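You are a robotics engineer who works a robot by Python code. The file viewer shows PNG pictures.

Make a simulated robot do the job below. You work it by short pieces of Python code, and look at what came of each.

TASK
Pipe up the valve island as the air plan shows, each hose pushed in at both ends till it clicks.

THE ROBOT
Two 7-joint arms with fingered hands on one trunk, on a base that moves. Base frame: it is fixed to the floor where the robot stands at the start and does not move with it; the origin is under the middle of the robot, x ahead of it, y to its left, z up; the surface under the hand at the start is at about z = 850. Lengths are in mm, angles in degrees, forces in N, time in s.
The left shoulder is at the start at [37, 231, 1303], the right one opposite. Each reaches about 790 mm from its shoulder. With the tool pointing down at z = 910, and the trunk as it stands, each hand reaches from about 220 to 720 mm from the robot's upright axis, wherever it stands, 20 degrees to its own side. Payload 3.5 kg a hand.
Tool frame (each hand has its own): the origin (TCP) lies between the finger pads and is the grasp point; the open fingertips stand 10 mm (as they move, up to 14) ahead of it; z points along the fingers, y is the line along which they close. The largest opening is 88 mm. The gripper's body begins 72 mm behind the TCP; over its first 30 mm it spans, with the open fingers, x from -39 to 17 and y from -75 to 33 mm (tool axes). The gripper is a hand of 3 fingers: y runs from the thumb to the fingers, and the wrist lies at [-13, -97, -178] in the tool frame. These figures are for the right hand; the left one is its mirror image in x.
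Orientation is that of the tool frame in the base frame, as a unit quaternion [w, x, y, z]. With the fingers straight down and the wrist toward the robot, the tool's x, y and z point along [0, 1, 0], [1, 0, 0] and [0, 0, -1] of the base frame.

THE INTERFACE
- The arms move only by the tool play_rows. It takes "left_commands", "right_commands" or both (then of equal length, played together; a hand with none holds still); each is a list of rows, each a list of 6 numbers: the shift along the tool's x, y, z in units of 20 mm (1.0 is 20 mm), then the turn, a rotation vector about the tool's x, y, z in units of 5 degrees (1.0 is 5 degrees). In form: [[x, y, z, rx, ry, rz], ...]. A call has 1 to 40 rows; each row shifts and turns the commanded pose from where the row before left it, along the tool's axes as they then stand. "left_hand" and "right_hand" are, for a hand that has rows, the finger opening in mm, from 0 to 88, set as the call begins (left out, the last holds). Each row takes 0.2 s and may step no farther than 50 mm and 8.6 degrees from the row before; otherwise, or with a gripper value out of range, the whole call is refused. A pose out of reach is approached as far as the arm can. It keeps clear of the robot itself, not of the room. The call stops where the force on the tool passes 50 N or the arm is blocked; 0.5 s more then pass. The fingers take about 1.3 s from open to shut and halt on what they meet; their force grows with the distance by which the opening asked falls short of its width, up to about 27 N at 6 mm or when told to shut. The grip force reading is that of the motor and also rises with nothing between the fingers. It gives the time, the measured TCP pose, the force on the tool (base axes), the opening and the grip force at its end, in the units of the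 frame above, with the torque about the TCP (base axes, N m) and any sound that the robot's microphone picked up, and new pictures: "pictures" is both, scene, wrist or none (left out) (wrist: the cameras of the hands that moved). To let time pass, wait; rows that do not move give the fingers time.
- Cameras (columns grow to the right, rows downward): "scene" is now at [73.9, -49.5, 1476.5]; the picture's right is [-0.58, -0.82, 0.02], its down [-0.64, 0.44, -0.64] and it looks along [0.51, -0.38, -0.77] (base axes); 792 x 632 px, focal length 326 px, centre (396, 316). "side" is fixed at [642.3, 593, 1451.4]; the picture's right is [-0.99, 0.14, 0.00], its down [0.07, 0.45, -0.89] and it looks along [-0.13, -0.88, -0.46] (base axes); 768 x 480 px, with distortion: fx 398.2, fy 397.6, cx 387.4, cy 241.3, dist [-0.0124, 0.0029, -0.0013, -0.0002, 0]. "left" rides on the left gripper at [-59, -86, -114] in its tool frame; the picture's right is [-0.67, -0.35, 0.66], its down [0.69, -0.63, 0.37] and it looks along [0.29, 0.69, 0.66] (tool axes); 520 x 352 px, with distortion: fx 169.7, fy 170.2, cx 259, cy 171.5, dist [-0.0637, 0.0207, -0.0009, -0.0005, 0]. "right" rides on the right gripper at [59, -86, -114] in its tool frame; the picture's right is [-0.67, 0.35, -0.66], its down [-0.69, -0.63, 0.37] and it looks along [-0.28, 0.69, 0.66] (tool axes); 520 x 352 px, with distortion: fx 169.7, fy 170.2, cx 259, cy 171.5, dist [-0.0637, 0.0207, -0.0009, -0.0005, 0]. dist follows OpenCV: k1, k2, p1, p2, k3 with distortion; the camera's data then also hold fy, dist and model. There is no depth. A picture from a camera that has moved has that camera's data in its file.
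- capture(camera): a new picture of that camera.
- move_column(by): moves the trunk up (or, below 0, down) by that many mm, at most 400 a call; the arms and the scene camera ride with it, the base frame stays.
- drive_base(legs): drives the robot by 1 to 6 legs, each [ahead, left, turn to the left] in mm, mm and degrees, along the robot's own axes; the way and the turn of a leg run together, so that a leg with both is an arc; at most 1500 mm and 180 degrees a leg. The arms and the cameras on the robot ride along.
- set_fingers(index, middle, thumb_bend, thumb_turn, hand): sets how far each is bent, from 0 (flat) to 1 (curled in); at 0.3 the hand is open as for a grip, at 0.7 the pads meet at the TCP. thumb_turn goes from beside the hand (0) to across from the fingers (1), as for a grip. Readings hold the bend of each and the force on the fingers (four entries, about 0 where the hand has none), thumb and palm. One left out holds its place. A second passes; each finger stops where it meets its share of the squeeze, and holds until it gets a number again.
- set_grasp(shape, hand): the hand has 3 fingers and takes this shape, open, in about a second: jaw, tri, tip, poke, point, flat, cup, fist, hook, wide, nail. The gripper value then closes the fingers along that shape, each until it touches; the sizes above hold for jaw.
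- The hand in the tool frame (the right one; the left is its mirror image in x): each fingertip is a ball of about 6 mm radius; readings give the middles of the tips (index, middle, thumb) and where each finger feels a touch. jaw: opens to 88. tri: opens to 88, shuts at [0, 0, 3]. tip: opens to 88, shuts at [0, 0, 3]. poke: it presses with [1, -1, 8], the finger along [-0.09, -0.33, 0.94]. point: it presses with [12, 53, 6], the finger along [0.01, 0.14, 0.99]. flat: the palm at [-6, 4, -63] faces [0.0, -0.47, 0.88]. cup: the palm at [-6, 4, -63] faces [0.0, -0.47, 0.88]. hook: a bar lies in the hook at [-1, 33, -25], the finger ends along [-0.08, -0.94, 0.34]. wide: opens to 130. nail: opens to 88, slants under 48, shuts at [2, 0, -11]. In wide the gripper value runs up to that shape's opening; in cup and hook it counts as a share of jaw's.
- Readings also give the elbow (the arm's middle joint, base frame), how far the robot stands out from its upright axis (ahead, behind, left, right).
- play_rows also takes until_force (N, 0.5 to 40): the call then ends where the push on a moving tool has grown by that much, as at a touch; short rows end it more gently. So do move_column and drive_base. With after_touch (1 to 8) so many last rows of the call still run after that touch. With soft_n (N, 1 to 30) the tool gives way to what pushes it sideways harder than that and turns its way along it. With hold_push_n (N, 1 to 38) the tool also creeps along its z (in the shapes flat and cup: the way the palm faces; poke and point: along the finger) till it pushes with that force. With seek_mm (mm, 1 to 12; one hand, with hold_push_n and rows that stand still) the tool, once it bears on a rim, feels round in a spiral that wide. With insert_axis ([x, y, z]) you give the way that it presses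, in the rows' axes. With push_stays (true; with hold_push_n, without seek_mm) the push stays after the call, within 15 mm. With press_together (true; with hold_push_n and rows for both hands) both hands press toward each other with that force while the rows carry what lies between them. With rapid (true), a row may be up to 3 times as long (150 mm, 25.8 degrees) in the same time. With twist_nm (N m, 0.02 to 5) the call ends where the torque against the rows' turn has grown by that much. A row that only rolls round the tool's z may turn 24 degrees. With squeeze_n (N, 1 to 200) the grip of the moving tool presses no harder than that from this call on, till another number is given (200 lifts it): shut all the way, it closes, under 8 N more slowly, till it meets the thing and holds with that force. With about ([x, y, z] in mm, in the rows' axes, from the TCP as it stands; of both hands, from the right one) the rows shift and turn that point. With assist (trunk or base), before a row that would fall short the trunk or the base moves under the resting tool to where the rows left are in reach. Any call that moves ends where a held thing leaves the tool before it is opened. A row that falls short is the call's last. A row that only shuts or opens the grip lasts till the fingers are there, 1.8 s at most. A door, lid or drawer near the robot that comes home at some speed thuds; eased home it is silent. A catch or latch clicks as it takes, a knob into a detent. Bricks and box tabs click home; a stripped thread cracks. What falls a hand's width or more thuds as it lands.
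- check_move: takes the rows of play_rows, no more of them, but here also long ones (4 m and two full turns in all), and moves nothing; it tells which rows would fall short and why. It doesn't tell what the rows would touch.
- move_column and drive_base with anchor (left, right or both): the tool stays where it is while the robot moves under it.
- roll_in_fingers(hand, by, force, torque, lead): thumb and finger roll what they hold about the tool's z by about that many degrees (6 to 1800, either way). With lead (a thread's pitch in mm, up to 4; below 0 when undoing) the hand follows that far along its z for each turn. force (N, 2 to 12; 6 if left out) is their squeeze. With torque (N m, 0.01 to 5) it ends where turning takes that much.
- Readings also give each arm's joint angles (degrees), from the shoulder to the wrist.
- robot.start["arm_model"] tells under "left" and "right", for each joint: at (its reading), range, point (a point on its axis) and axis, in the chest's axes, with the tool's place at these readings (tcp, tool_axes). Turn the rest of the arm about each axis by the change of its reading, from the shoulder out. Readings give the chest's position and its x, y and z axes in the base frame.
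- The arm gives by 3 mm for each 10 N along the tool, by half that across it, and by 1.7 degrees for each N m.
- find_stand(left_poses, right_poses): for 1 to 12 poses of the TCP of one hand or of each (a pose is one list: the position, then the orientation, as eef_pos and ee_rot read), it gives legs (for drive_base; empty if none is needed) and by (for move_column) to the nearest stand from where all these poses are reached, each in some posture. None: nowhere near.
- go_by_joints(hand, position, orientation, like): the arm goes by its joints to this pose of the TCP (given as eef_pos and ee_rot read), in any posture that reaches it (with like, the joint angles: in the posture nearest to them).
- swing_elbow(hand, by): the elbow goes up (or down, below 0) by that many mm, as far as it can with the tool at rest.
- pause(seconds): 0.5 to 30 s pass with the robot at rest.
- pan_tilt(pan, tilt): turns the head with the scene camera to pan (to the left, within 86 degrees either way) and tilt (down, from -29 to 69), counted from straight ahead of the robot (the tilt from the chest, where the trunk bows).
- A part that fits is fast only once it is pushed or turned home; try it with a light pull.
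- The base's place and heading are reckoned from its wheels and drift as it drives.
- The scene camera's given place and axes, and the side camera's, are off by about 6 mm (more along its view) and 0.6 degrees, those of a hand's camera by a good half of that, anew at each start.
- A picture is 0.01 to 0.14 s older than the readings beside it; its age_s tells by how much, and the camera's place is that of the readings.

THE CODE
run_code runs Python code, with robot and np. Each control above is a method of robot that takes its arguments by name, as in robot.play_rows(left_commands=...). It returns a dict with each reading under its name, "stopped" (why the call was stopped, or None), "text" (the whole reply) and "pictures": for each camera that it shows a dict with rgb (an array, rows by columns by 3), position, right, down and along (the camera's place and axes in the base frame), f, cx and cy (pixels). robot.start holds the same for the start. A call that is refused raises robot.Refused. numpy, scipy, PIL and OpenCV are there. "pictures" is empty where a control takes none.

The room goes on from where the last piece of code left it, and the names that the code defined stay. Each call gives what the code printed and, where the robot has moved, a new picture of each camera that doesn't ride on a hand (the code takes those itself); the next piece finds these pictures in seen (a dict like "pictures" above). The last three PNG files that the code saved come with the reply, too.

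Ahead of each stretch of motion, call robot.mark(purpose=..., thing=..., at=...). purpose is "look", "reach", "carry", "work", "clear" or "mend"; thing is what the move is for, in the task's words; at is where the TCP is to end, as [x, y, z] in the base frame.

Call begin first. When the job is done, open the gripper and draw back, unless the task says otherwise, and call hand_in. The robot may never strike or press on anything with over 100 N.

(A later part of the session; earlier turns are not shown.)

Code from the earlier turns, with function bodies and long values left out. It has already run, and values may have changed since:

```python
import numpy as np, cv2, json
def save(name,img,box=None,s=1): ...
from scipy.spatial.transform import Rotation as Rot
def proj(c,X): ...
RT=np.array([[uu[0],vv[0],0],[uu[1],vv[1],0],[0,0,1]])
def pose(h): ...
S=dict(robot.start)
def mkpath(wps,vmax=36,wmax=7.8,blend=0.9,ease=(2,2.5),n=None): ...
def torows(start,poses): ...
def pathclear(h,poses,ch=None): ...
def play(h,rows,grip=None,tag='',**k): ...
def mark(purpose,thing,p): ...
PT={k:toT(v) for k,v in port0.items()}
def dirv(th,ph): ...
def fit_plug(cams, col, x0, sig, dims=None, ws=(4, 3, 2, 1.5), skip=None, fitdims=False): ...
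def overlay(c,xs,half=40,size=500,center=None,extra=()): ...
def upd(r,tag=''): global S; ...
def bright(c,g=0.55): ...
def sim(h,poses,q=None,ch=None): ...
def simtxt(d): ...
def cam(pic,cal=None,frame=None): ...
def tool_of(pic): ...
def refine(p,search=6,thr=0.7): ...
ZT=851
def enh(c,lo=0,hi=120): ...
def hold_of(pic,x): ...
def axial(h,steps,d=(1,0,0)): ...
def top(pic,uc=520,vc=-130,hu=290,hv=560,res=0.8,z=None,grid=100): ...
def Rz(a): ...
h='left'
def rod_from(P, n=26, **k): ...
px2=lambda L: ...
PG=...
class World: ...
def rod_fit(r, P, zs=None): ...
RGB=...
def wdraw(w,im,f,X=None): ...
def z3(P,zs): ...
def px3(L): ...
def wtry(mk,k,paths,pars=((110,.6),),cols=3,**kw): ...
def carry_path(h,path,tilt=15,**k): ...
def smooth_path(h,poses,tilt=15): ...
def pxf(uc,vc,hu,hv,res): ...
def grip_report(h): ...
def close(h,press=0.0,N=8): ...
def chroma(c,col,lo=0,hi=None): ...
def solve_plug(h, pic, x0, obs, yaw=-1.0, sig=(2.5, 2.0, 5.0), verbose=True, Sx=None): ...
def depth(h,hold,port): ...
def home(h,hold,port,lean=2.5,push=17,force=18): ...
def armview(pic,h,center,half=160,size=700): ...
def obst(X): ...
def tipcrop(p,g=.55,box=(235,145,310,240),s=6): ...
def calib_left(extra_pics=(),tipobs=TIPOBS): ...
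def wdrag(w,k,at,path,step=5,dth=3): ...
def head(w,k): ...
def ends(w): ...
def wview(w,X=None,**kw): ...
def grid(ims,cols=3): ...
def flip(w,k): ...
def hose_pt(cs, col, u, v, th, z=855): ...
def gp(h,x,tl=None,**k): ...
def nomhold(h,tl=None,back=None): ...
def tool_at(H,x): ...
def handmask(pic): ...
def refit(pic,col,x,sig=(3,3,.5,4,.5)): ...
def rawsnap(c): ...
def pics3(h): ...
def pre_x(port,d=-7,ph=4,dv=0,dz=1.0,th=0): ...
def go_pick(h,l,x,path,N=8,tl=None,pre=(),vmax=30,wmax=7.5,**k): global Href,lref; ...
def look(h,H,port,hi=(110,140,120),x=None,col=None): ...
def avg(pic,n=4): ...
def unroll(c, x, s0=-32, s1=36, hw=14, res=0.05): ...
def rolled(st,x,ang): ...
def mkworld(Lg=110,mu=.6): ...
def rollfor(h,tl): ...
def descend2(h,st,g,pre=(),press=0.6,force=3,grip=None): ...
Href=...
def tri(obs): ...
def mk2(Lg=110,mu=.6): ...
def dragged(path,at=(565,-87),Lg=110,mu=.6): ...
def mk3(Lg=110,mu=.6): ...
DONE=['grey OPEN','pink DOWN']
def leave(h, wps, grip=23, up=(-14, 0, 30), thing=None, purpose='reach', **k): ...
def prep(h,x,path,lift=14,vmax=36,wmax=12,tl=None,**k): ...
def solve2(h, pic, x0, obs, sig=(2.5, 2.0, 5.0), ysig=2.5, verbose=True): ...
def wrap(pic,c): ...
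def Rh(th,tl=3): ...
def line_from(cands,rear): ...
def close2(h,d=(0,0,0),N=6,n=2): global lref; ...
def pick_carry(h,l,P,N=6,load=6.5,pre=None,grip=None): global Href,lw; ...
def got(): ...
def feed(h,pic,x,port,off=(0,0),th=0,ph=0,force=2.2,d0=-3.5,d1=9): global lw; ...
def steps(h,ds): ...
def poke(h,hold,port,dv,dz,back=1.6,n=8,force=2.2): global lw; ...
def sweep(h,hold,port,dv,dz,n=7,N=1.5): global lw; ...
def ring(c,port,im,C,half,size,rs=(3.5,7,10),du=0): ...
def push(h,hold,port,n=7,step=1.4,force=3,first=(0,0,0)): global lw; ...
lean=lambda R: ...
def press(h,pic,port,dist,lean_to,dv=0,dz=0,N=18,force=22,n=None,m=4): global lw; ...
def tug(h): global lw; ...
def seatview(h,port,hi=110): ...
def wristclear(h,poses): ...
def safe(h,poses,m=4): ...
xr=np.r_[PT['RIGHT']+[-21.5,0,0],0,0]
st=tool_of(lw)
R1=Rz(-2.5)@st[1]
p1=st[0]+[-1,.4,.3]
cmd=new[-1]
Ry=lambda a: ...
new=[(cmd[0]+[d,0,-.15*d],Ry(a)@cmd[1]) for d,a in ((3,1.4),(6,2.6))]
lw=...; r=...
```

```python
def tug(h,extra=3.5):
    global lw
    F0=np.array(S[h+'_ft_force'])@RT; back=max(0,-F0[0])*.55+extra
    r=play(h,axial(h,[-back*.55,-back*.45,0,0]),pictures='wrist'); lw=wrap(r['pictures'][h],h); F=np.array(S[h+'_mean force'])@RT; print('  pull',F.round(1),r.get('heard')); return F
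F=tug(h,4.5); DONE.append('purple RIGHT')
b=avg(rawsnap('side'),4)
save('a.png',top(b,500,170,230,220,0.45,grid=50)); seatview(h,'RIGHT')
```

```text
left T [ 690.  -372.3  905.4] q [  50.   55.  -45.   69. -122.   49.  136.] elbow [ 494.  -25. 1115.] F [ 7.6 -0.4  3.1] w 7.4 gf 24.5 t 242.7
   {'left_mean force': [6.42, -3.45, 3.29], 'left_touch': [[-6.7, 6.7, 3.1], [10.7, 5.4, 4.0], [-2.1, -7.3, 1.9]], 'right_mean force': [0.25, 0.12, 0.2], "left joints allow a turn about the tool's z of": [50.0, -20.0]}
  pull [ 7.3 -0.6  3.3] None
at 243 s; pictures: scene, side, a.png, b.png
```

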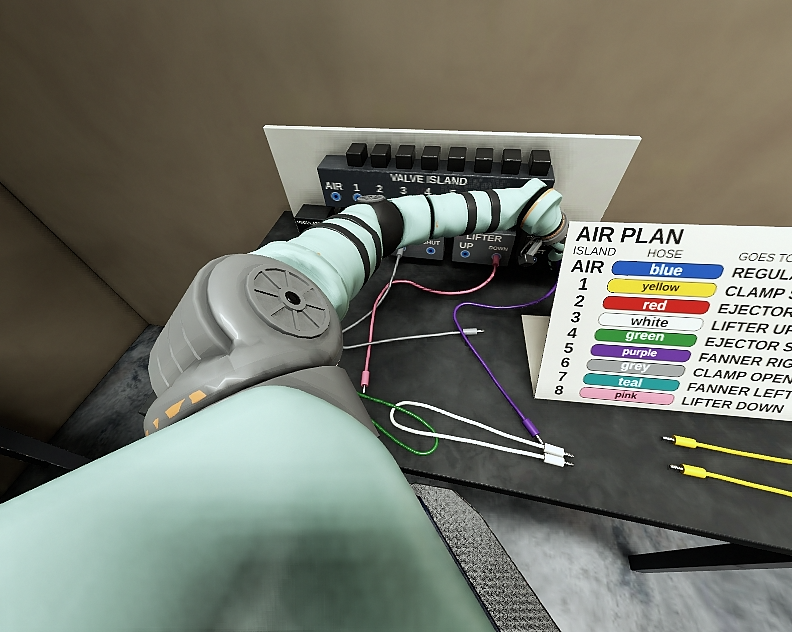

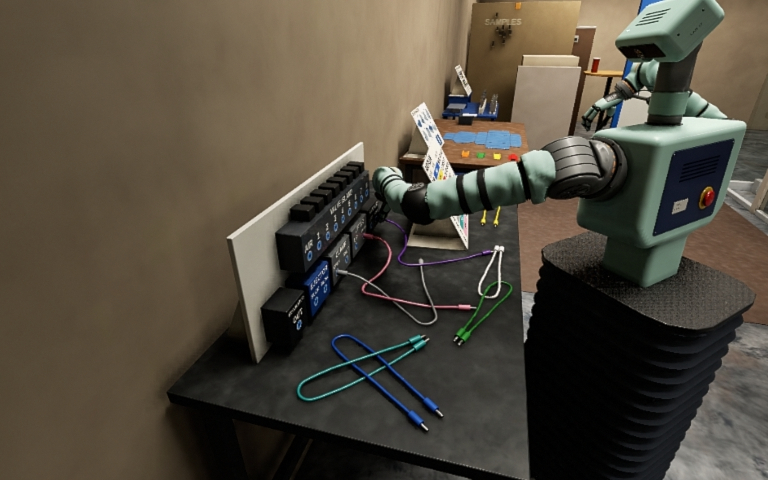

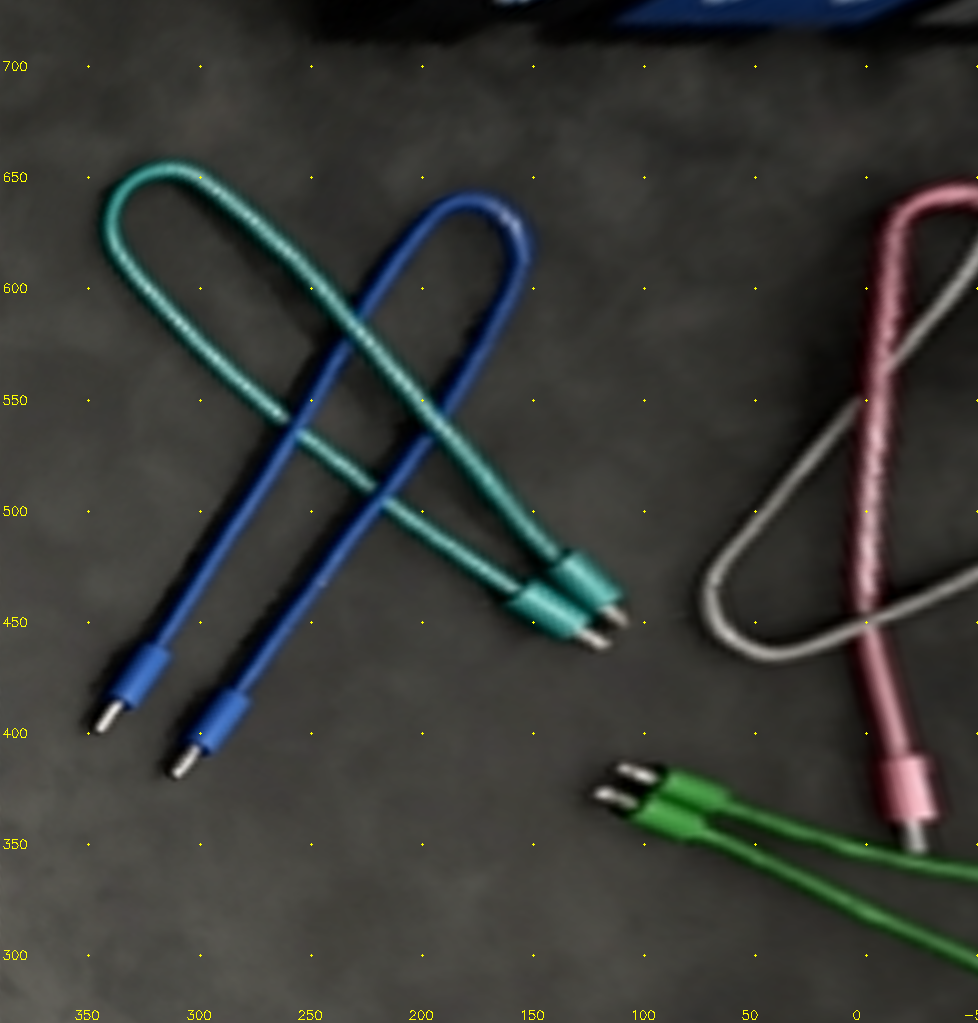

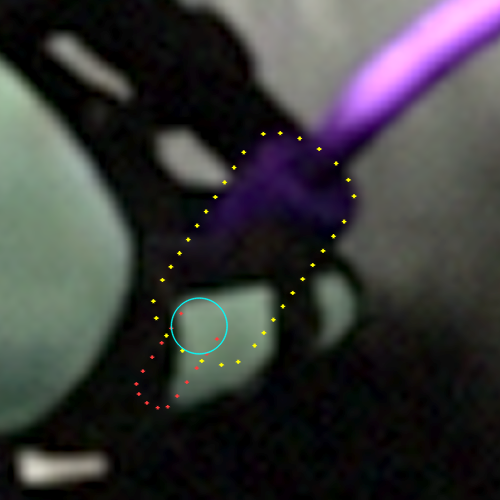

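```python
print(np.round(PG).tolist(), np.linalg.norm(np.diff(np.array(PG),axis=0),axis=1).sum())
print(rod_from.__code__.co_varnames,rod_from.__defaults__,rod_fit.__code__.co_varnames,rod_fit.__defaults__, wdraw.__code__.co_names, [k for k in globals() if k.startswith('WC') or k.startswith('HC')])
```

```text
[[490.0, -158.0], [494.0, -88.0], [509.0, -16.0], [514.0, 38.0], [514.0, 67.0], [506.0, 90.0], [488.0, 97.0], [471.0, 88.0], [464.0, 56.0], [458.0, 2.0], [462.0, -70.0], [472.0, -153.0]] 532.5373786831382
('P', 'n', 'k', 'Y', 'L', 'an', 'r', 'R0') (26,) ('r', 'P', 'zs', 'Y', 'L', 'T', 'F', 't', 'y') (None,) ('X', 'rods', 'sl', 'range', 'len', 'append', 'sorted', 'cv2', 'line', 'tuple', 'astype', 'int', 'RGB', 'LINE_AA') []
at 243 s; pictures: none, as the robot has not moved
```

```python
f45=pxf(500,170,230,220,.45)
CT=np.array(f45([(560,558,7),(500,490,9),(430,410,16),(360,328,14),(300,262,8),(240,205,4),(195,174,3),(165,168,3),(130,183,3),(112,220,3),(122,258,3),(170,315,3),(230,370,3),(300,432,3),(380,495,3),(450,548,4),(520,592,7)]))
CB=np.array(f45([(160,648,7),(220,550,6),(295,425,9.5),(360,315,7),(410,240,3),(440,208,3),(475,200,3),(510,218,3),(524,255,3),(505,310,4),(440,420,8),(380,500,9.5),(310,598,6),(240,692,7)]))
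print([np.linalg.norm(np.diff(c,axis=0),axis=1).sum() for c in (CT,CB)], RGB.keys())
RGB.update({k:v for k,v in dict(teal=(30,200,190),blue=(60,110,255),white=(255,255,255),green=(60,220,60),yellow=(255,235,40),red=(255,50,50)).items() if k not in RGB})
def mk4(Lg=110,mu=.6):
    te=rod_fit(rod_from(CT[:,:2],Lg=Lg,mu=mu),CT); bl=rod_fit(rod_from(CB[:,:2],Lg=Lg,mu=mu),CB)
    w=World(dict(teal=te,blue=bl),{})
    for i in range(10): w.step()
    return w
kw=dict(uc=500,vc=20,hu=240,hv=390,res=1.4,pic=b); w=mk4(); print(ends(w)); ims=[wview(w,**kw)]
h0=head(w,'teal'); finL=[(672,-318.6,903,0),(694,-318.6,903,0)]
for mid in [[(500,60,930,-100),(560,-120,945,-55),(630,-290,930,-10)],[(540,90,940,-100),(600,-20,950,-65),(620,-170,950,-35),(640,-300,930,-5)],[(470,60,980,-110),(520,-120,1000,-60),(630,-290,940,-10)]]:
    w=mk4(); w.carry('teal',[(h0[0],h0[1],875,h0[3])]+mid+finL); print(ends(w),(np.abs(np.array(w.mom)).max(0)/1e3).round(),(np.array(w.mom)[-1]/1e3).round()); ims.append(wview(w,**kw))
save('a.png',grid(ims,2))
```

```text
[np.float64(542.424168892297), np.float64(523.0491625404549)] dict_keys(['blue', 'yellow', 'red', 'green', 'purple', 'teal', 'pink', 'white', 'grey'])
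{'teal': [[469, 129, 858, -139], [456, 146, 859, -120]], 'blue': [[427, 325, 858, 149], [408, 289, 858, 142]]}
{'teal': [[694, -319, 903, 0], [429, 117, 858, 123]], 'blue': [[432, 324, 858, 140], [405, 288, 858, 131]]} [ 2. 13. 23.] [  2.   9. -21.]
{'teal': [[694, -319, 903, 0], [440, 123, 858, 122]], 'blue': [[431, 324, 858, 143], [407, 287, 858, 134]]} [ 2. 13. 24.] [  2.   9. -22.]
{'teal': [[694, -319, 903, 0], [420, 112, 858, 124]], 'blue': [[434, 322, 858, 135], [404, 289, 858, 127]]} [ 3. 17. 22.] [  2.   9. -21.]
at 243 s; pictures: a.png
```

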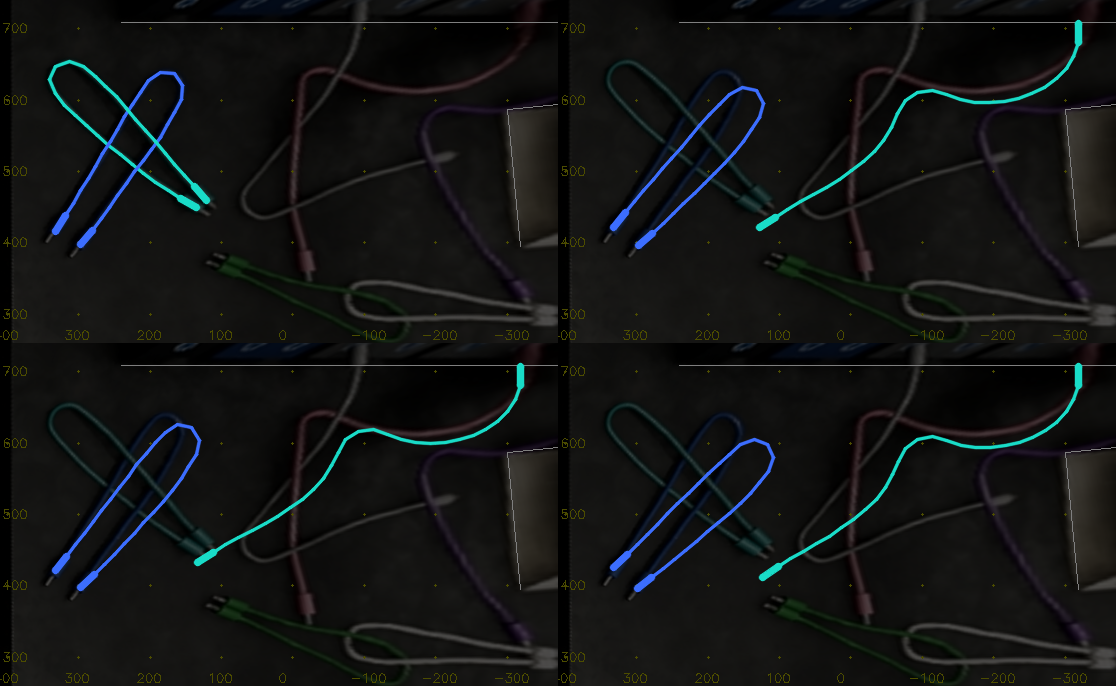

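```python
THING='teal hose'
xa=np.array([484,141,858,-137,0]); g=gp(h,xa,tl=3.5,roll=-.6)
st=pose(h)
rows,poses,ok=leave(h,[(np.array([625,-270,950.]),Rh(-8,9)),(np.array([530,-80,955.]),Rh(-60)),(np.array([485,100,925.]),Rh(-122)),(g[0]+[0,0,30],g[1])],up=(-14,4,32),vmax=60,wmax=11)
print(pathclear(h,poses),wristclear(h,poses))
Pq=prep(h,np.array([469,127,858,-137,0]),[(510,70,935,-100,0),(570,-110,955,-52,2),(632,-290,935,-8,5),pre_x('LEFT',d=-7,th=1,ph=7,dv=1,dz=-1)],tl=3.5,roll=-.6,vmax=70)
d=sim(h,poses+[Pq['g']]+Pq['poses']); print(simtxt(d),pathclear(h,poses+[Pq['g']]+Pq['poses']))
```

```text
17 rows;  | err 0.000 arm 40(row 0) hand 14 self 256 limit 32 q4min 71 q6min 50 dq 17 end [-7, 113, -44, 108, -97, 83, -27] (14, 'low', 6)
((14, 'low', 6), (53, 'table', 6)) 20.909238763798726
15 rows;  | err 0.122 arm 34(row 14) hand 14 self 270 limit 35 q4min 75 q6min 53 dq 156 end [44, 61, -41, 75, -111, 54, 131] (14, 'island', 0)
err 0.000 arm 34(row 32) hand 14 self 256 limit 32 q4min 71 q6min 50 dq 18 end [44, 62, -42, 75, -111, 53, 131] ((14, 'island', 0), (14, 'island', 0))
at 243 s; pictures: none, as the robot has not moved
```

```python
mark('reach',THING,g[0]); play(h,[[0]*6]+rows,grip=18,rapid=True)
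mark('look','FANNER LEFT',pose(h)[0]); upd(robot.pan_tilt(pan=14,tilt=49))
l,s_,b=pics3(h)
save('a.png',np.hstack([top(l,480,145,60,60,.17,z=ZT+7,grid=20),top(b,480,145,60,60,.17,z=ZT+7,grid=20)]))
save('b.png',bright(cam(l),.7)['rgb'],s=2)
```

```text
left T [483.  145.7 893.4] q [ -6. 114. -45. 109. -96.  83. -28.] elbow [ 424.  169. 1313.] F [ 0.4 -0.  -0.6] w 17.6 gf 0.1 t 248.5
   {"left joints allow a turn about the tool's z of": [80.0, -250.0]}
at 250 s; pictures: scene, side, a.png, b.png
```

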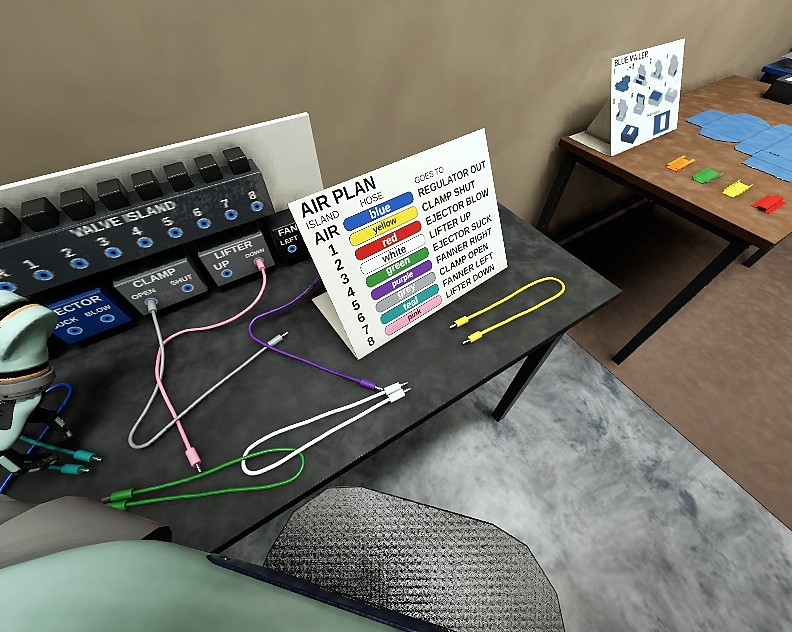

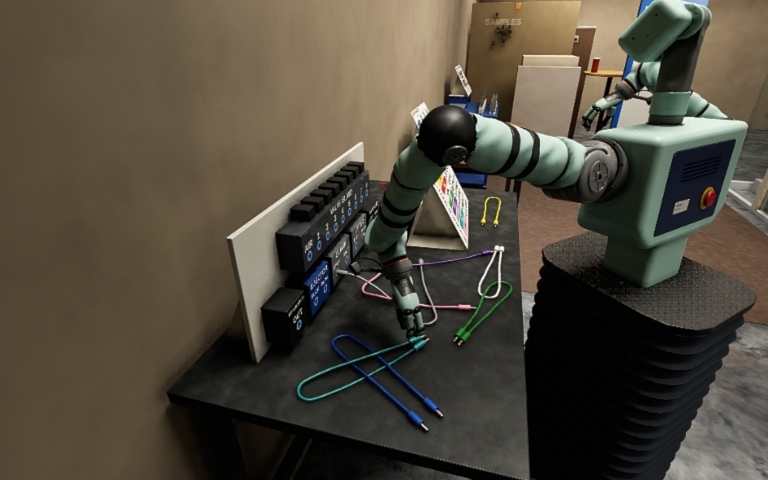

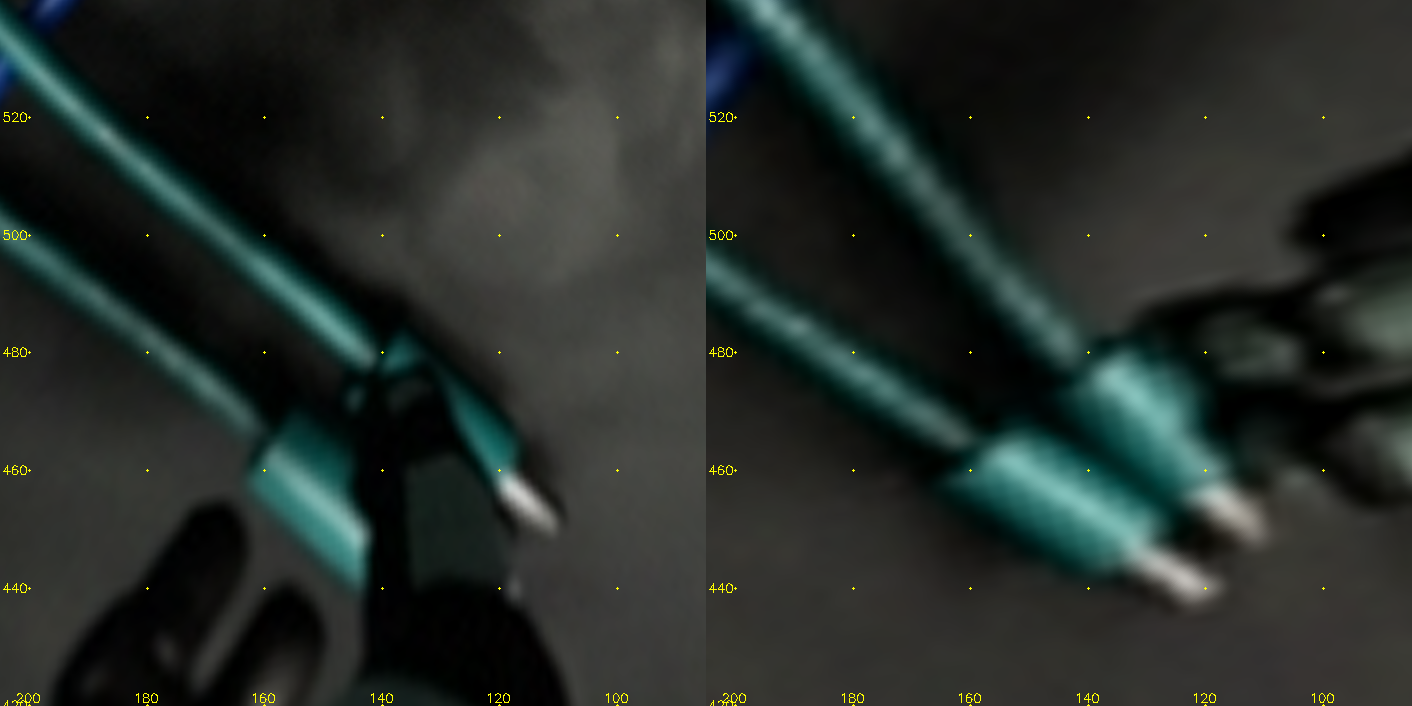

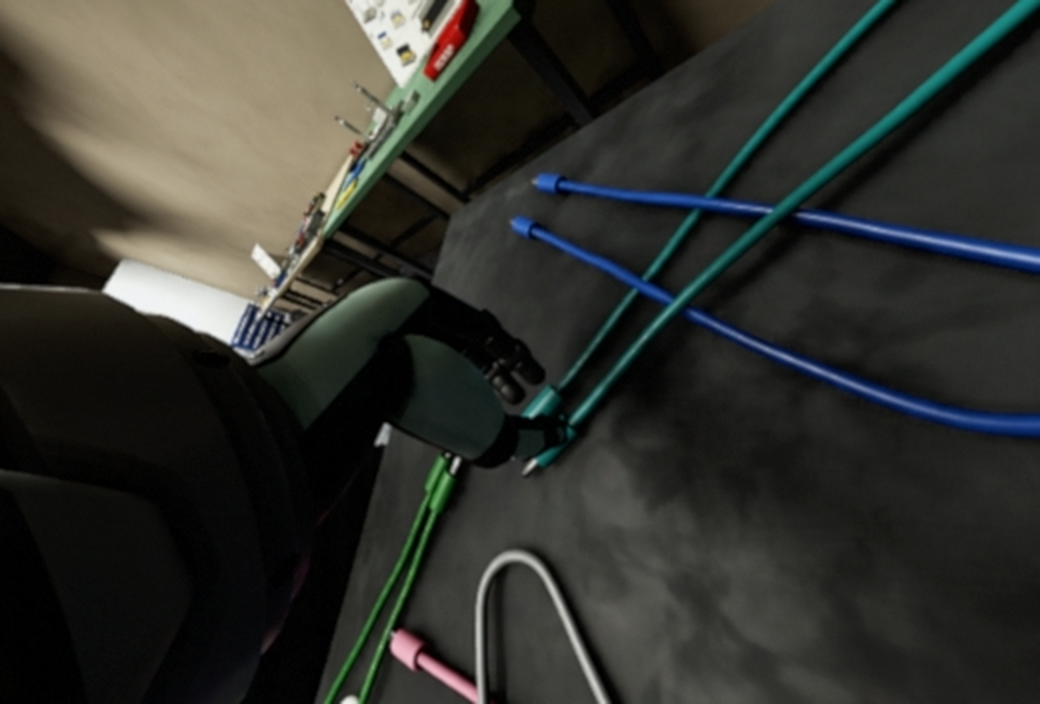

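```python
cl,cs,cb=cam(l),cam(s_),cam(b); print(cs['position'].round())
def px_of(c,u,v,z=858): return proj(c,[u,v,z])[0]
tipA=tri([(cl,px_of(cl,451,110.5)),(cb,px_of(cb,450,110.5))]); hs=tri([(cl,px_of(cl,478,140)),(cb,px_of(cb,479,140))]); print(tipA.round(1),hs.round(1))
xA=fit_plug([cl,cs,cb],'teal',[469.5,129.5,859,-134,-4],(2,2,1,3,3),skip=handmask(l)); print(np.round(xA,1))
xB=np.array([453.5,145.5,858,-122,0])
xA0=np.array([469.5,129.8,859,-133,-4])
save('a.png',np.vstack([np.hstack([overlay(enh(c,0,hi),[x,xB],42,520,center=[470,138,858]) for c,hi in ((cl,120),(cs,150),(cb,150))]) for x in (xA,xA0)]))
```

```text
[  92. -221. 1403.]
[450.2 110.3 857.5] [478.7 140.1 858.4]
[ 469.8  130.8  859.  -135.8   -5.5    7.    26. ]
at 250 s; pictures: a.png
```

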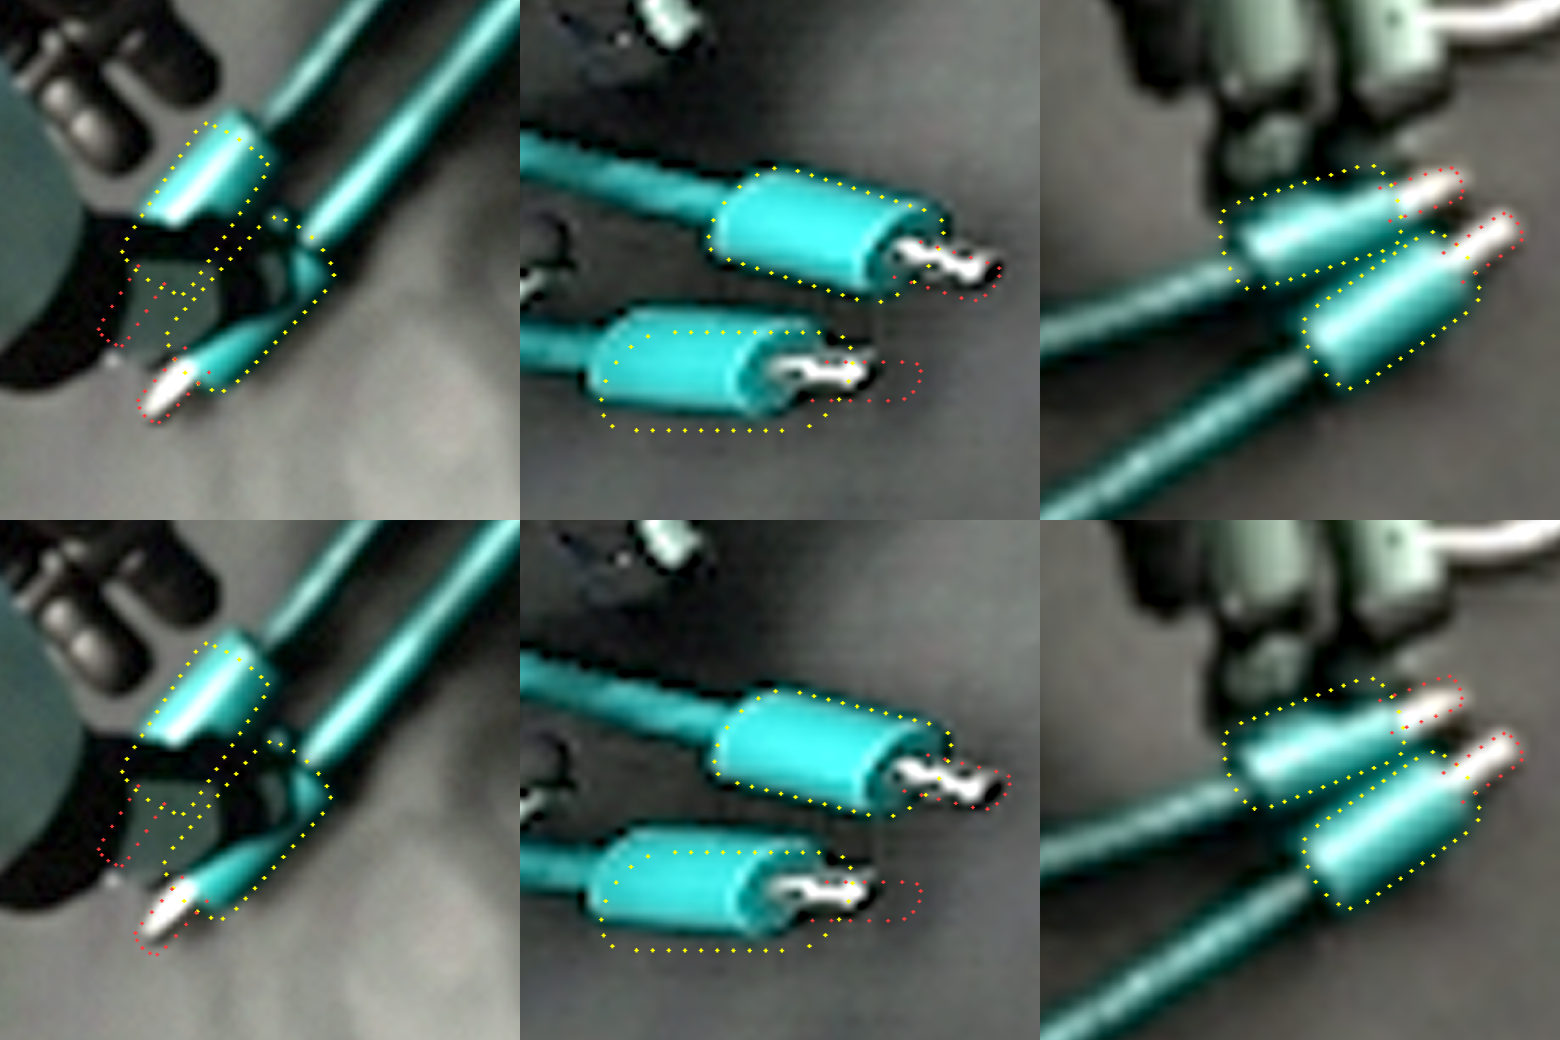

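```python
def prep(h,x,path,lift=14,vmax=36,wmax=12,tl=None,q=None,**k):
    x=np.array(x[:5],float); g=gp(h,x,tl,**k); C=g[1].T@(x[:3]-g[0]); C[1]=-0.6; C[2]+=-1.0
    H=dict(C=C,a=g[1].T@dirv(x[3],x[4]),R=Ry(-x[4])@Rz(-x[3])@g[1])
    st=(g[0]+[0,0,-1.8],g[1]); poses=mkpath([st,(g[0]+[0,0,lift],g[1])]+[tool_at(H,w) for w in path],vmax=vmax,wmax=wmax,ease=(3,2.5),blend=0.8)
    if np.linalg.norm(poses[0][0]-st[0])<1e-6: poses=poses[1:]
    rows=torows(st,poses); allp=mkpath([pose(h),g],vmax=20)+poses; d=sim(h,allp); c=pathclear(h,allp); wc=wristclear(h,allp); txt=simtxt(d)
    ok=wc>4 and c[0][0]>=3 and float(txt.split()[1])<0.01
    print(len(rows),'rows',txt,c[0],'wrist',round(wc,1),'lean',round(lean(poses[-1][1]),1),'OK' if ok else 'NOT OK')
    return dict(g=g,H=H,rows=rows,poses=poses,ok=ok)
P=prep(h,xA,[(505,75,935,-104,-4),(565,-100,958,-55,-2),(628,-285,940,-10,1),pre_x('LEFT',d=-8,th=2,ph=3.5,dv=.5,dz=-.5)],tl=2.5,roll=-.4,vmax=70,lift=20)
print(P['H']['C'],P['H']['a']); print([p[0].round().tolist() for p in P['poses']])
cs=cam(s_); xe=np.array(pre_x('LEFT',d=-8,th=2,ph=3.5)); save('a.png',overlay(enh(cs,0,200),[xe],40,500,center=xe[:3]+[12,0,0]))
```

```text
15 rows err 0.000 arm 38(row 18) hand 19 self 271 limit 34 q4min 76 q6min 52 dq 18 end [44, 62, -43, 76, -113, 53, 134] (20, 'island', 0) wrist 18.7 lean 11.5 OK
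[ 5.  -0.6  1.4] [ 1.  -0.   0.1]
[[475.0, 132.0, 867.0], [481.0, 122.0, 887.0], [490.0, 105.0, 909.0], [502.0, 82.0, 927.0], [514.0, 51.0, 938.0], [527.0, 13.0, 945.0], [540.0, -28.0, 950.0], [553.0, -68.0, 954.0], [567.0, -112.0, 955.0], [581.0, -157.0, 953.0], [597.0, -204.0, 948.0], [614.0, -250.0, 941.0], [640.0, -291.0, 923.0], [660.0, -313.0, 907.0], [667.0, -320.0, 901.0]]
at 250 s; pictures: a.png
```

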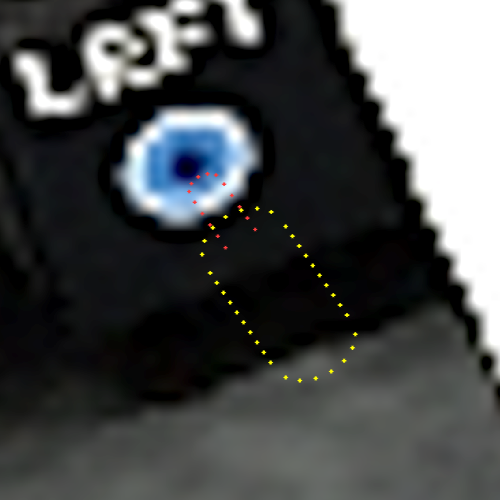

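```python
g=P['g']; lf=np.r_[-np.sin(np.radians(xA[3])),np.cos(np.radians(xA[3])),0]
def approach(h,st,g,pre,grip=None):
    # quick part of the way down, without the force stop
    ps=mkpath([st,(pre,g[1])],vmax=16,wmax=5,ease=(1.5,1.2)); return ps
def pick_carry(h,l,P,N=6,load=6.5,pre=None,grip=None,press=1.5):
    global Href,lw
    g=P['g']; st=tool_of(l); mark('reach',THING,g[0])
    pre=pre or [g[0]+[0,0,min(9,st[0][2]-g[0][2])]]
    descend2(h,st,g,pre=pre,press=press,grip=grip); grip_report(h); p=pose(h)[0]; Fz=S[h+'_ft_force'][2]; print('  off',(p-g[0]).round(1))
    if p[2]>g[0][2]+1.2: print('stopped high'); return False
    if not close2(h,(0,0,-float(np.clip((load-Fz)/3,0,2.0))),N): print('bad grip'); return False
    Href=P['H']; mark('carry',THING,P['poses'][-1][0])
    r=play(h,P['rows'],rapid=True,pictures='wrist'); grip_report(h); lw=wrap(r['pictures'][h],h); return True
okk=pick_carry(h,l,P,6,4.0,pre=[g[0]+3*lf+[0,0,17],g[0]+3*lf+[0,0,7],g[0]+1*lf+[0,0,3]],press=1.0)
if not okk: lw=rawsnap(h)
```

```text
left T [473.5 132.9 865. ] q [  -6.  107.  -44.  109. -103.   84.  -20.] elbow [ 423.  179. 1280.] F [0.6 0.1 1.2] w 17.6 gf 0.0 t 252.9
   {'left_touch': [None, [8.2, 28.9, 1.1], None], "left joints allow a turn about the tool's z of": [70.0, -250.0], 'a touch in row 9; it went on from row 16': ''}
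  F [0.1, 1.2, 0.1] tips [[-5.7, 15.1, 2.8], [8.3, 15.6, 3.5], [-0.1, -15.2, 2.8]] touch-tip [None, [-0.1, 13.3, -2.4], None]
  off [ 0.5 -2.   3.9]
stopped high
at 253 s; pictures: scene, side
```

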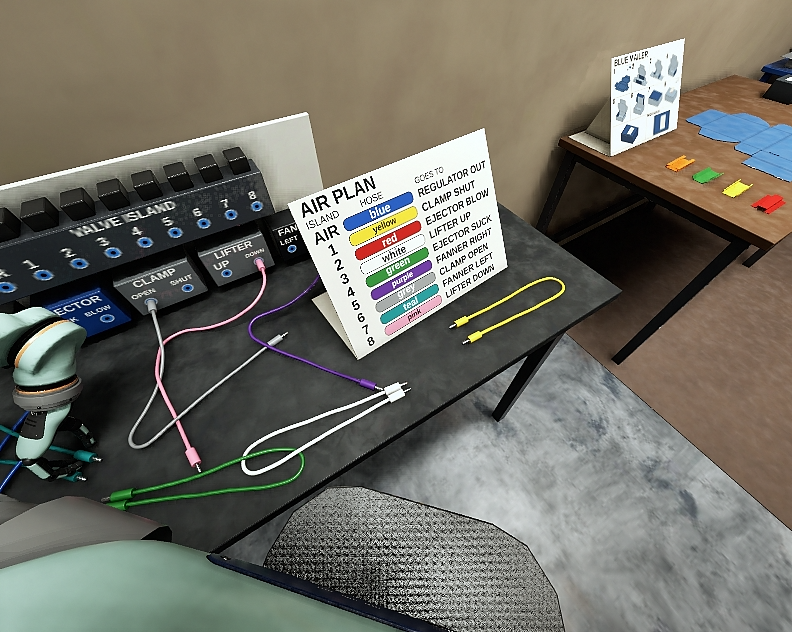

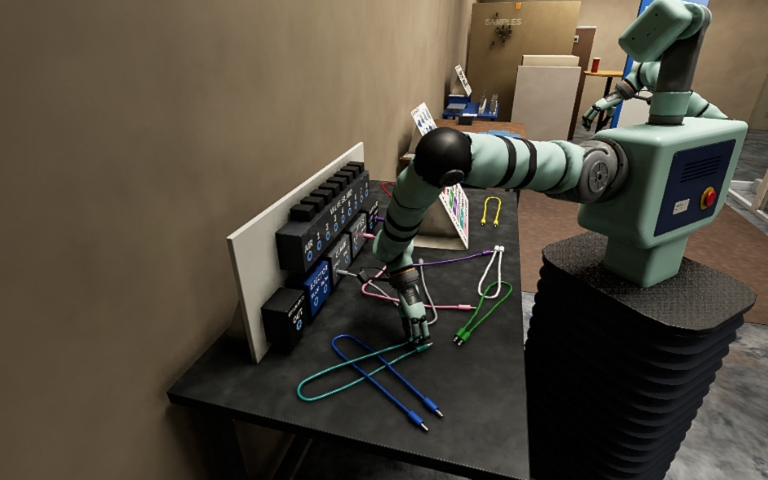

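```python
l,s_,b=got(); x0=look(h,P['H'],'LEFT')
```

```text
nominal [ 470.8  129.1  863.4 -135.9   -5.6] tip [-257.   428.3  -42.2]
Traceback (most recent call last):
  File "code208", line 1, in <module>
    l,s_,b=got(); x0=look(h,P['H'],'LEFT')
                     ~~~~^^^^^^^^^^^^^^^^^
  File "code119", line 24, in look
    save('b.png',np.hstack([overlay(enh(cam(l),0,hi[0]),[x],30,700,center=x0[:3],extra=ex),overlay(enh(cam(lref),0,hi[0]*.7),[xr],30,700)])); return x0
                            ~~~~~~~^^^^^^^^^^^^^^^^^^^^^^^^^^^^^^^^^^^^^^^^^^^^^^^^^^^^^^^
cv2.error: OpenCV(4.12.0) /io/opencv/modules/imgproc/src/drawing.cpp:1912: error: (-215:Assertion failed) radius >= 0 && thickness <= MAX_THICKNESS && 0 <= shift && shift <= XY_SHIFT in function 'circle'
at 253 s; pictures: a.png
```

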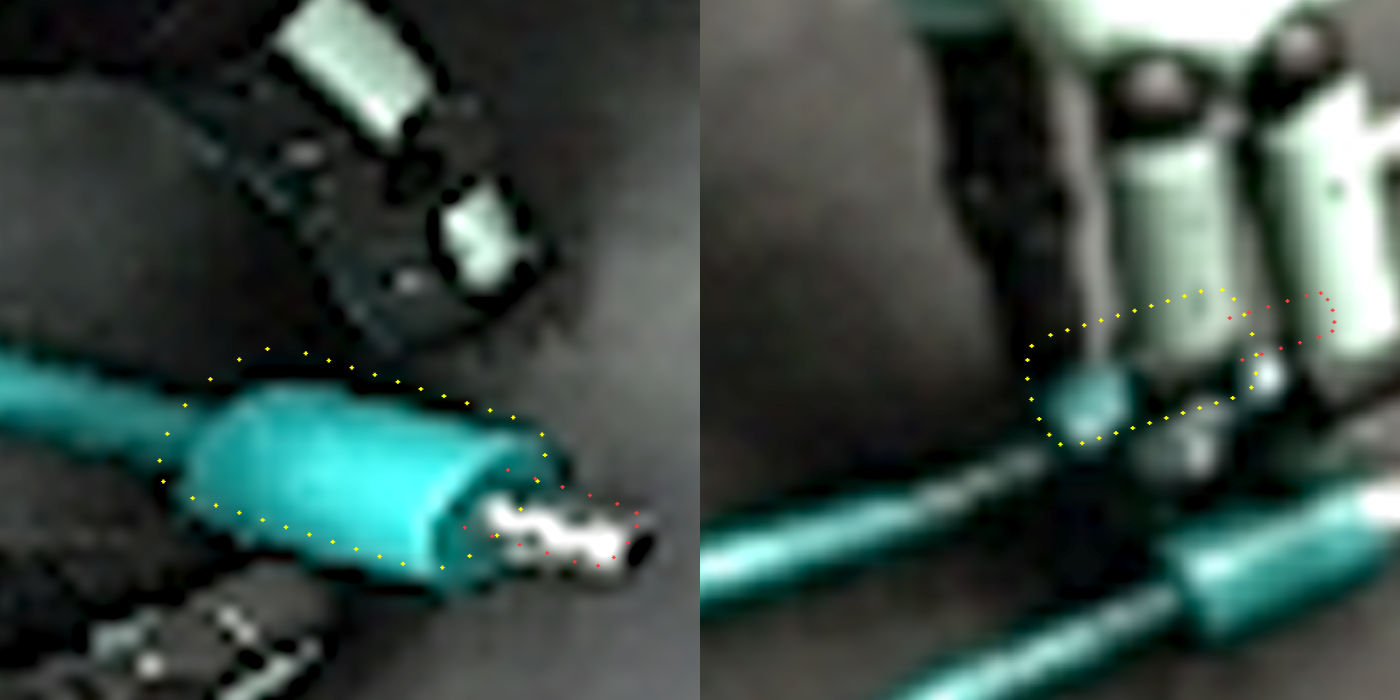

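```python
okk=pick_carry(h,l,P,6,4.0,pre=[g[0]-2*lf+[0,0,3.4],g[0]-4.6*lf+[0,0,3.2],g[0]-1.5*lf+[0,0,4.2],g[0]+1.2*lf+[0,0,3.2]],press=1.0)
if not okk: lw=rawsnap(h)
```

```text
left T [474.7 136.5 864.1] q [  -6.  107.  -44.  109. -103.   84.  -20.] elbow [ 428.  176. 1282.] F [1.  0.5 4. ] w 17.6 gf 0.1 t 255.4
   {'left_touch': [None, [9.4, 28.7, 1.8], None], "left joints allow a turn about the tool's z of": [70.0, -250.0], 'a touch in row 7; it went on from row 12': ''}
  F [0.0, 4.0, 0.1] tips [[-5.7, 15.1, 2.8], [8.3, 15.6, 3.5], [-0.1, -15.2, 2.8]] touch-tip [None, [1.1, 13.1, -1.7], None]
  off [1.7 1.6 3. ]
stopped high
at 256 s; pictures: scene, side
```

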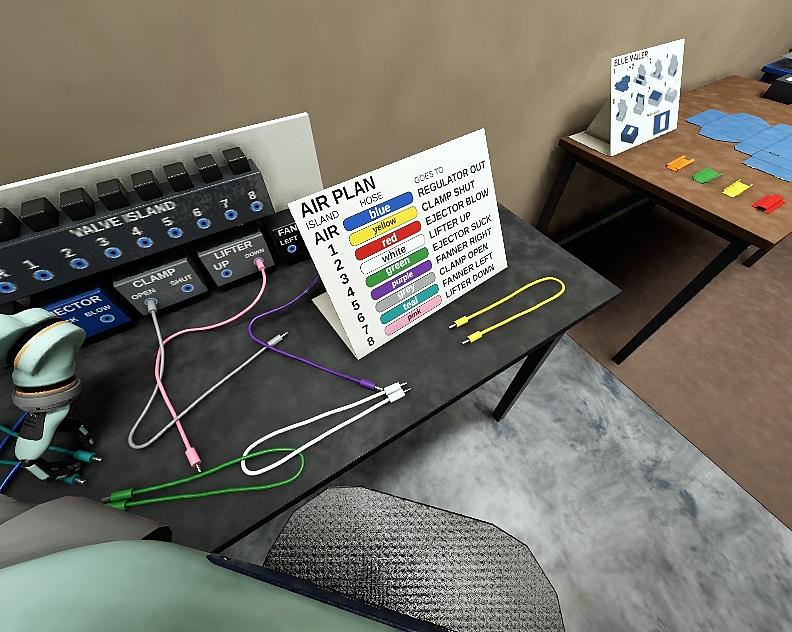

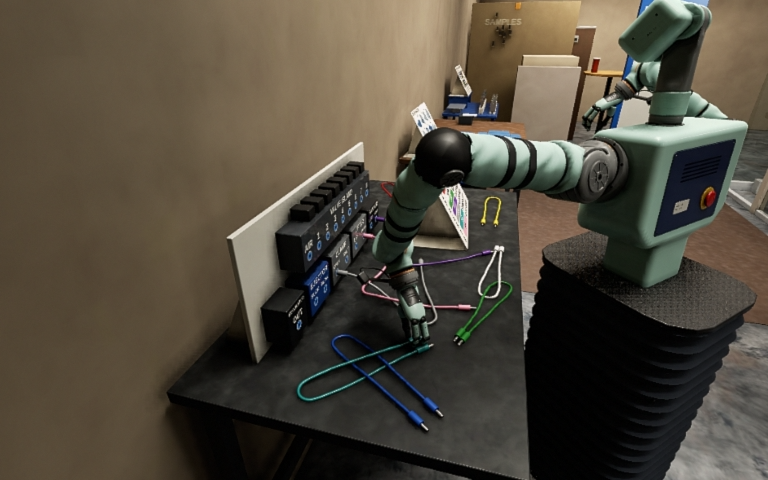

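```python
l,s_,b=got()
if okk: x0=look(h,P['H'],'LEFT')
else: save('a.png',np.hstack([overlay(enh(cam(p),0,140),[xA],42,520) for p in (l,s_,b)]))
```

```text
at 256 s; pictures: a.png
```

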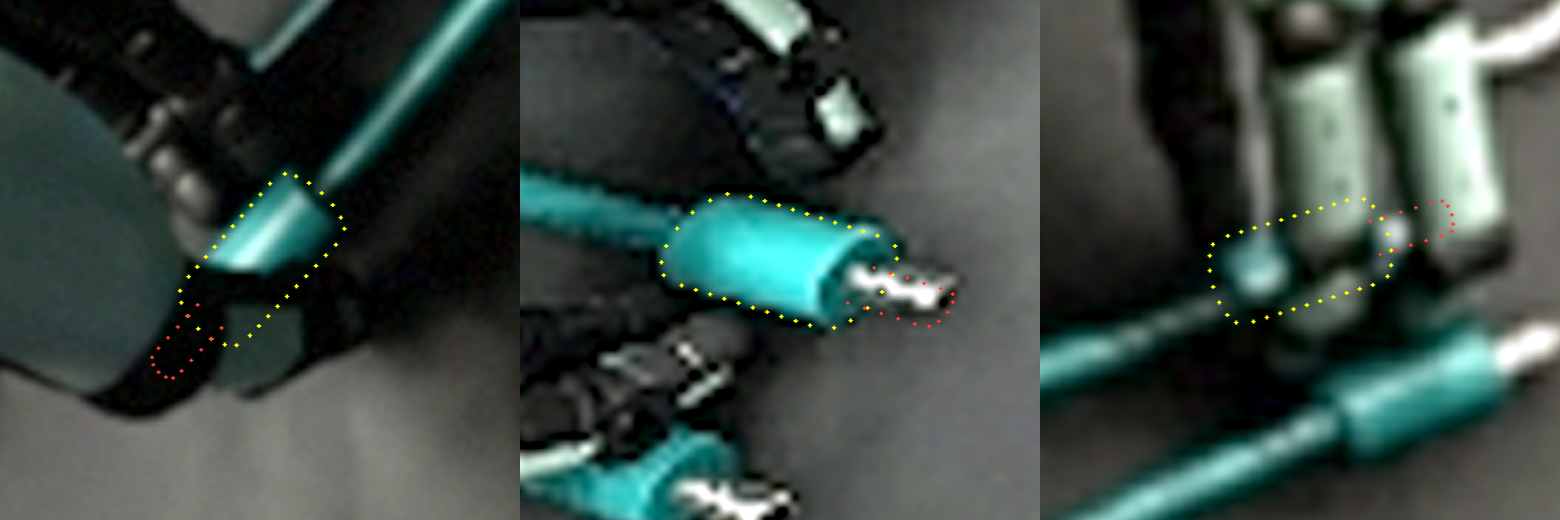

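```python
mark('reach',THING,g[0]); st=tool_of(l)
r=play(h,steps(h,[(-.6,-.6,.9),(-.6,-.6,0),(0,0,-.8),(0,0,-.8)]),grip=46,pictures='wrist'); grip_report(h); l=wrap(r['pictures'][h],h); refine(l)
s_=rawsnap('scene'); refine(s_)
xA2=fit_plug([cam(l),cam(s_)],'teal',xA[:5],(2,2,1,3,3),skip=handmask(l)); print(np.round(xA2,1))
save('a.png',np.hstack([overlay(enh(cam(p),0,140),[xA2],50,600) for p in (l,s_)]))
```

```text
left T [472.  133.2 860.9] q [  -6.  107.  -44.  110. -103.   84.  -19.] elbow [ 427.  179. 1275.] F [ 0.2 -0.7  0.3] w 46.3 gf 0.1 t 256.8
   {"left joints allow a turn about the tool's z of": [70.0, -250.0]}
  F [0.0, 0.2, 0.0] tips [[-5.0, 28.5, 3.4], [9.9, 29.9, 2.6], [0.3, -29.7, 2.8]] touch-tip [None, None, None]
[ 470.7  131.9  859.5 -135.4   -3.3    7.    26. ]
at 257 s; pictures: scene, side, a.png
```

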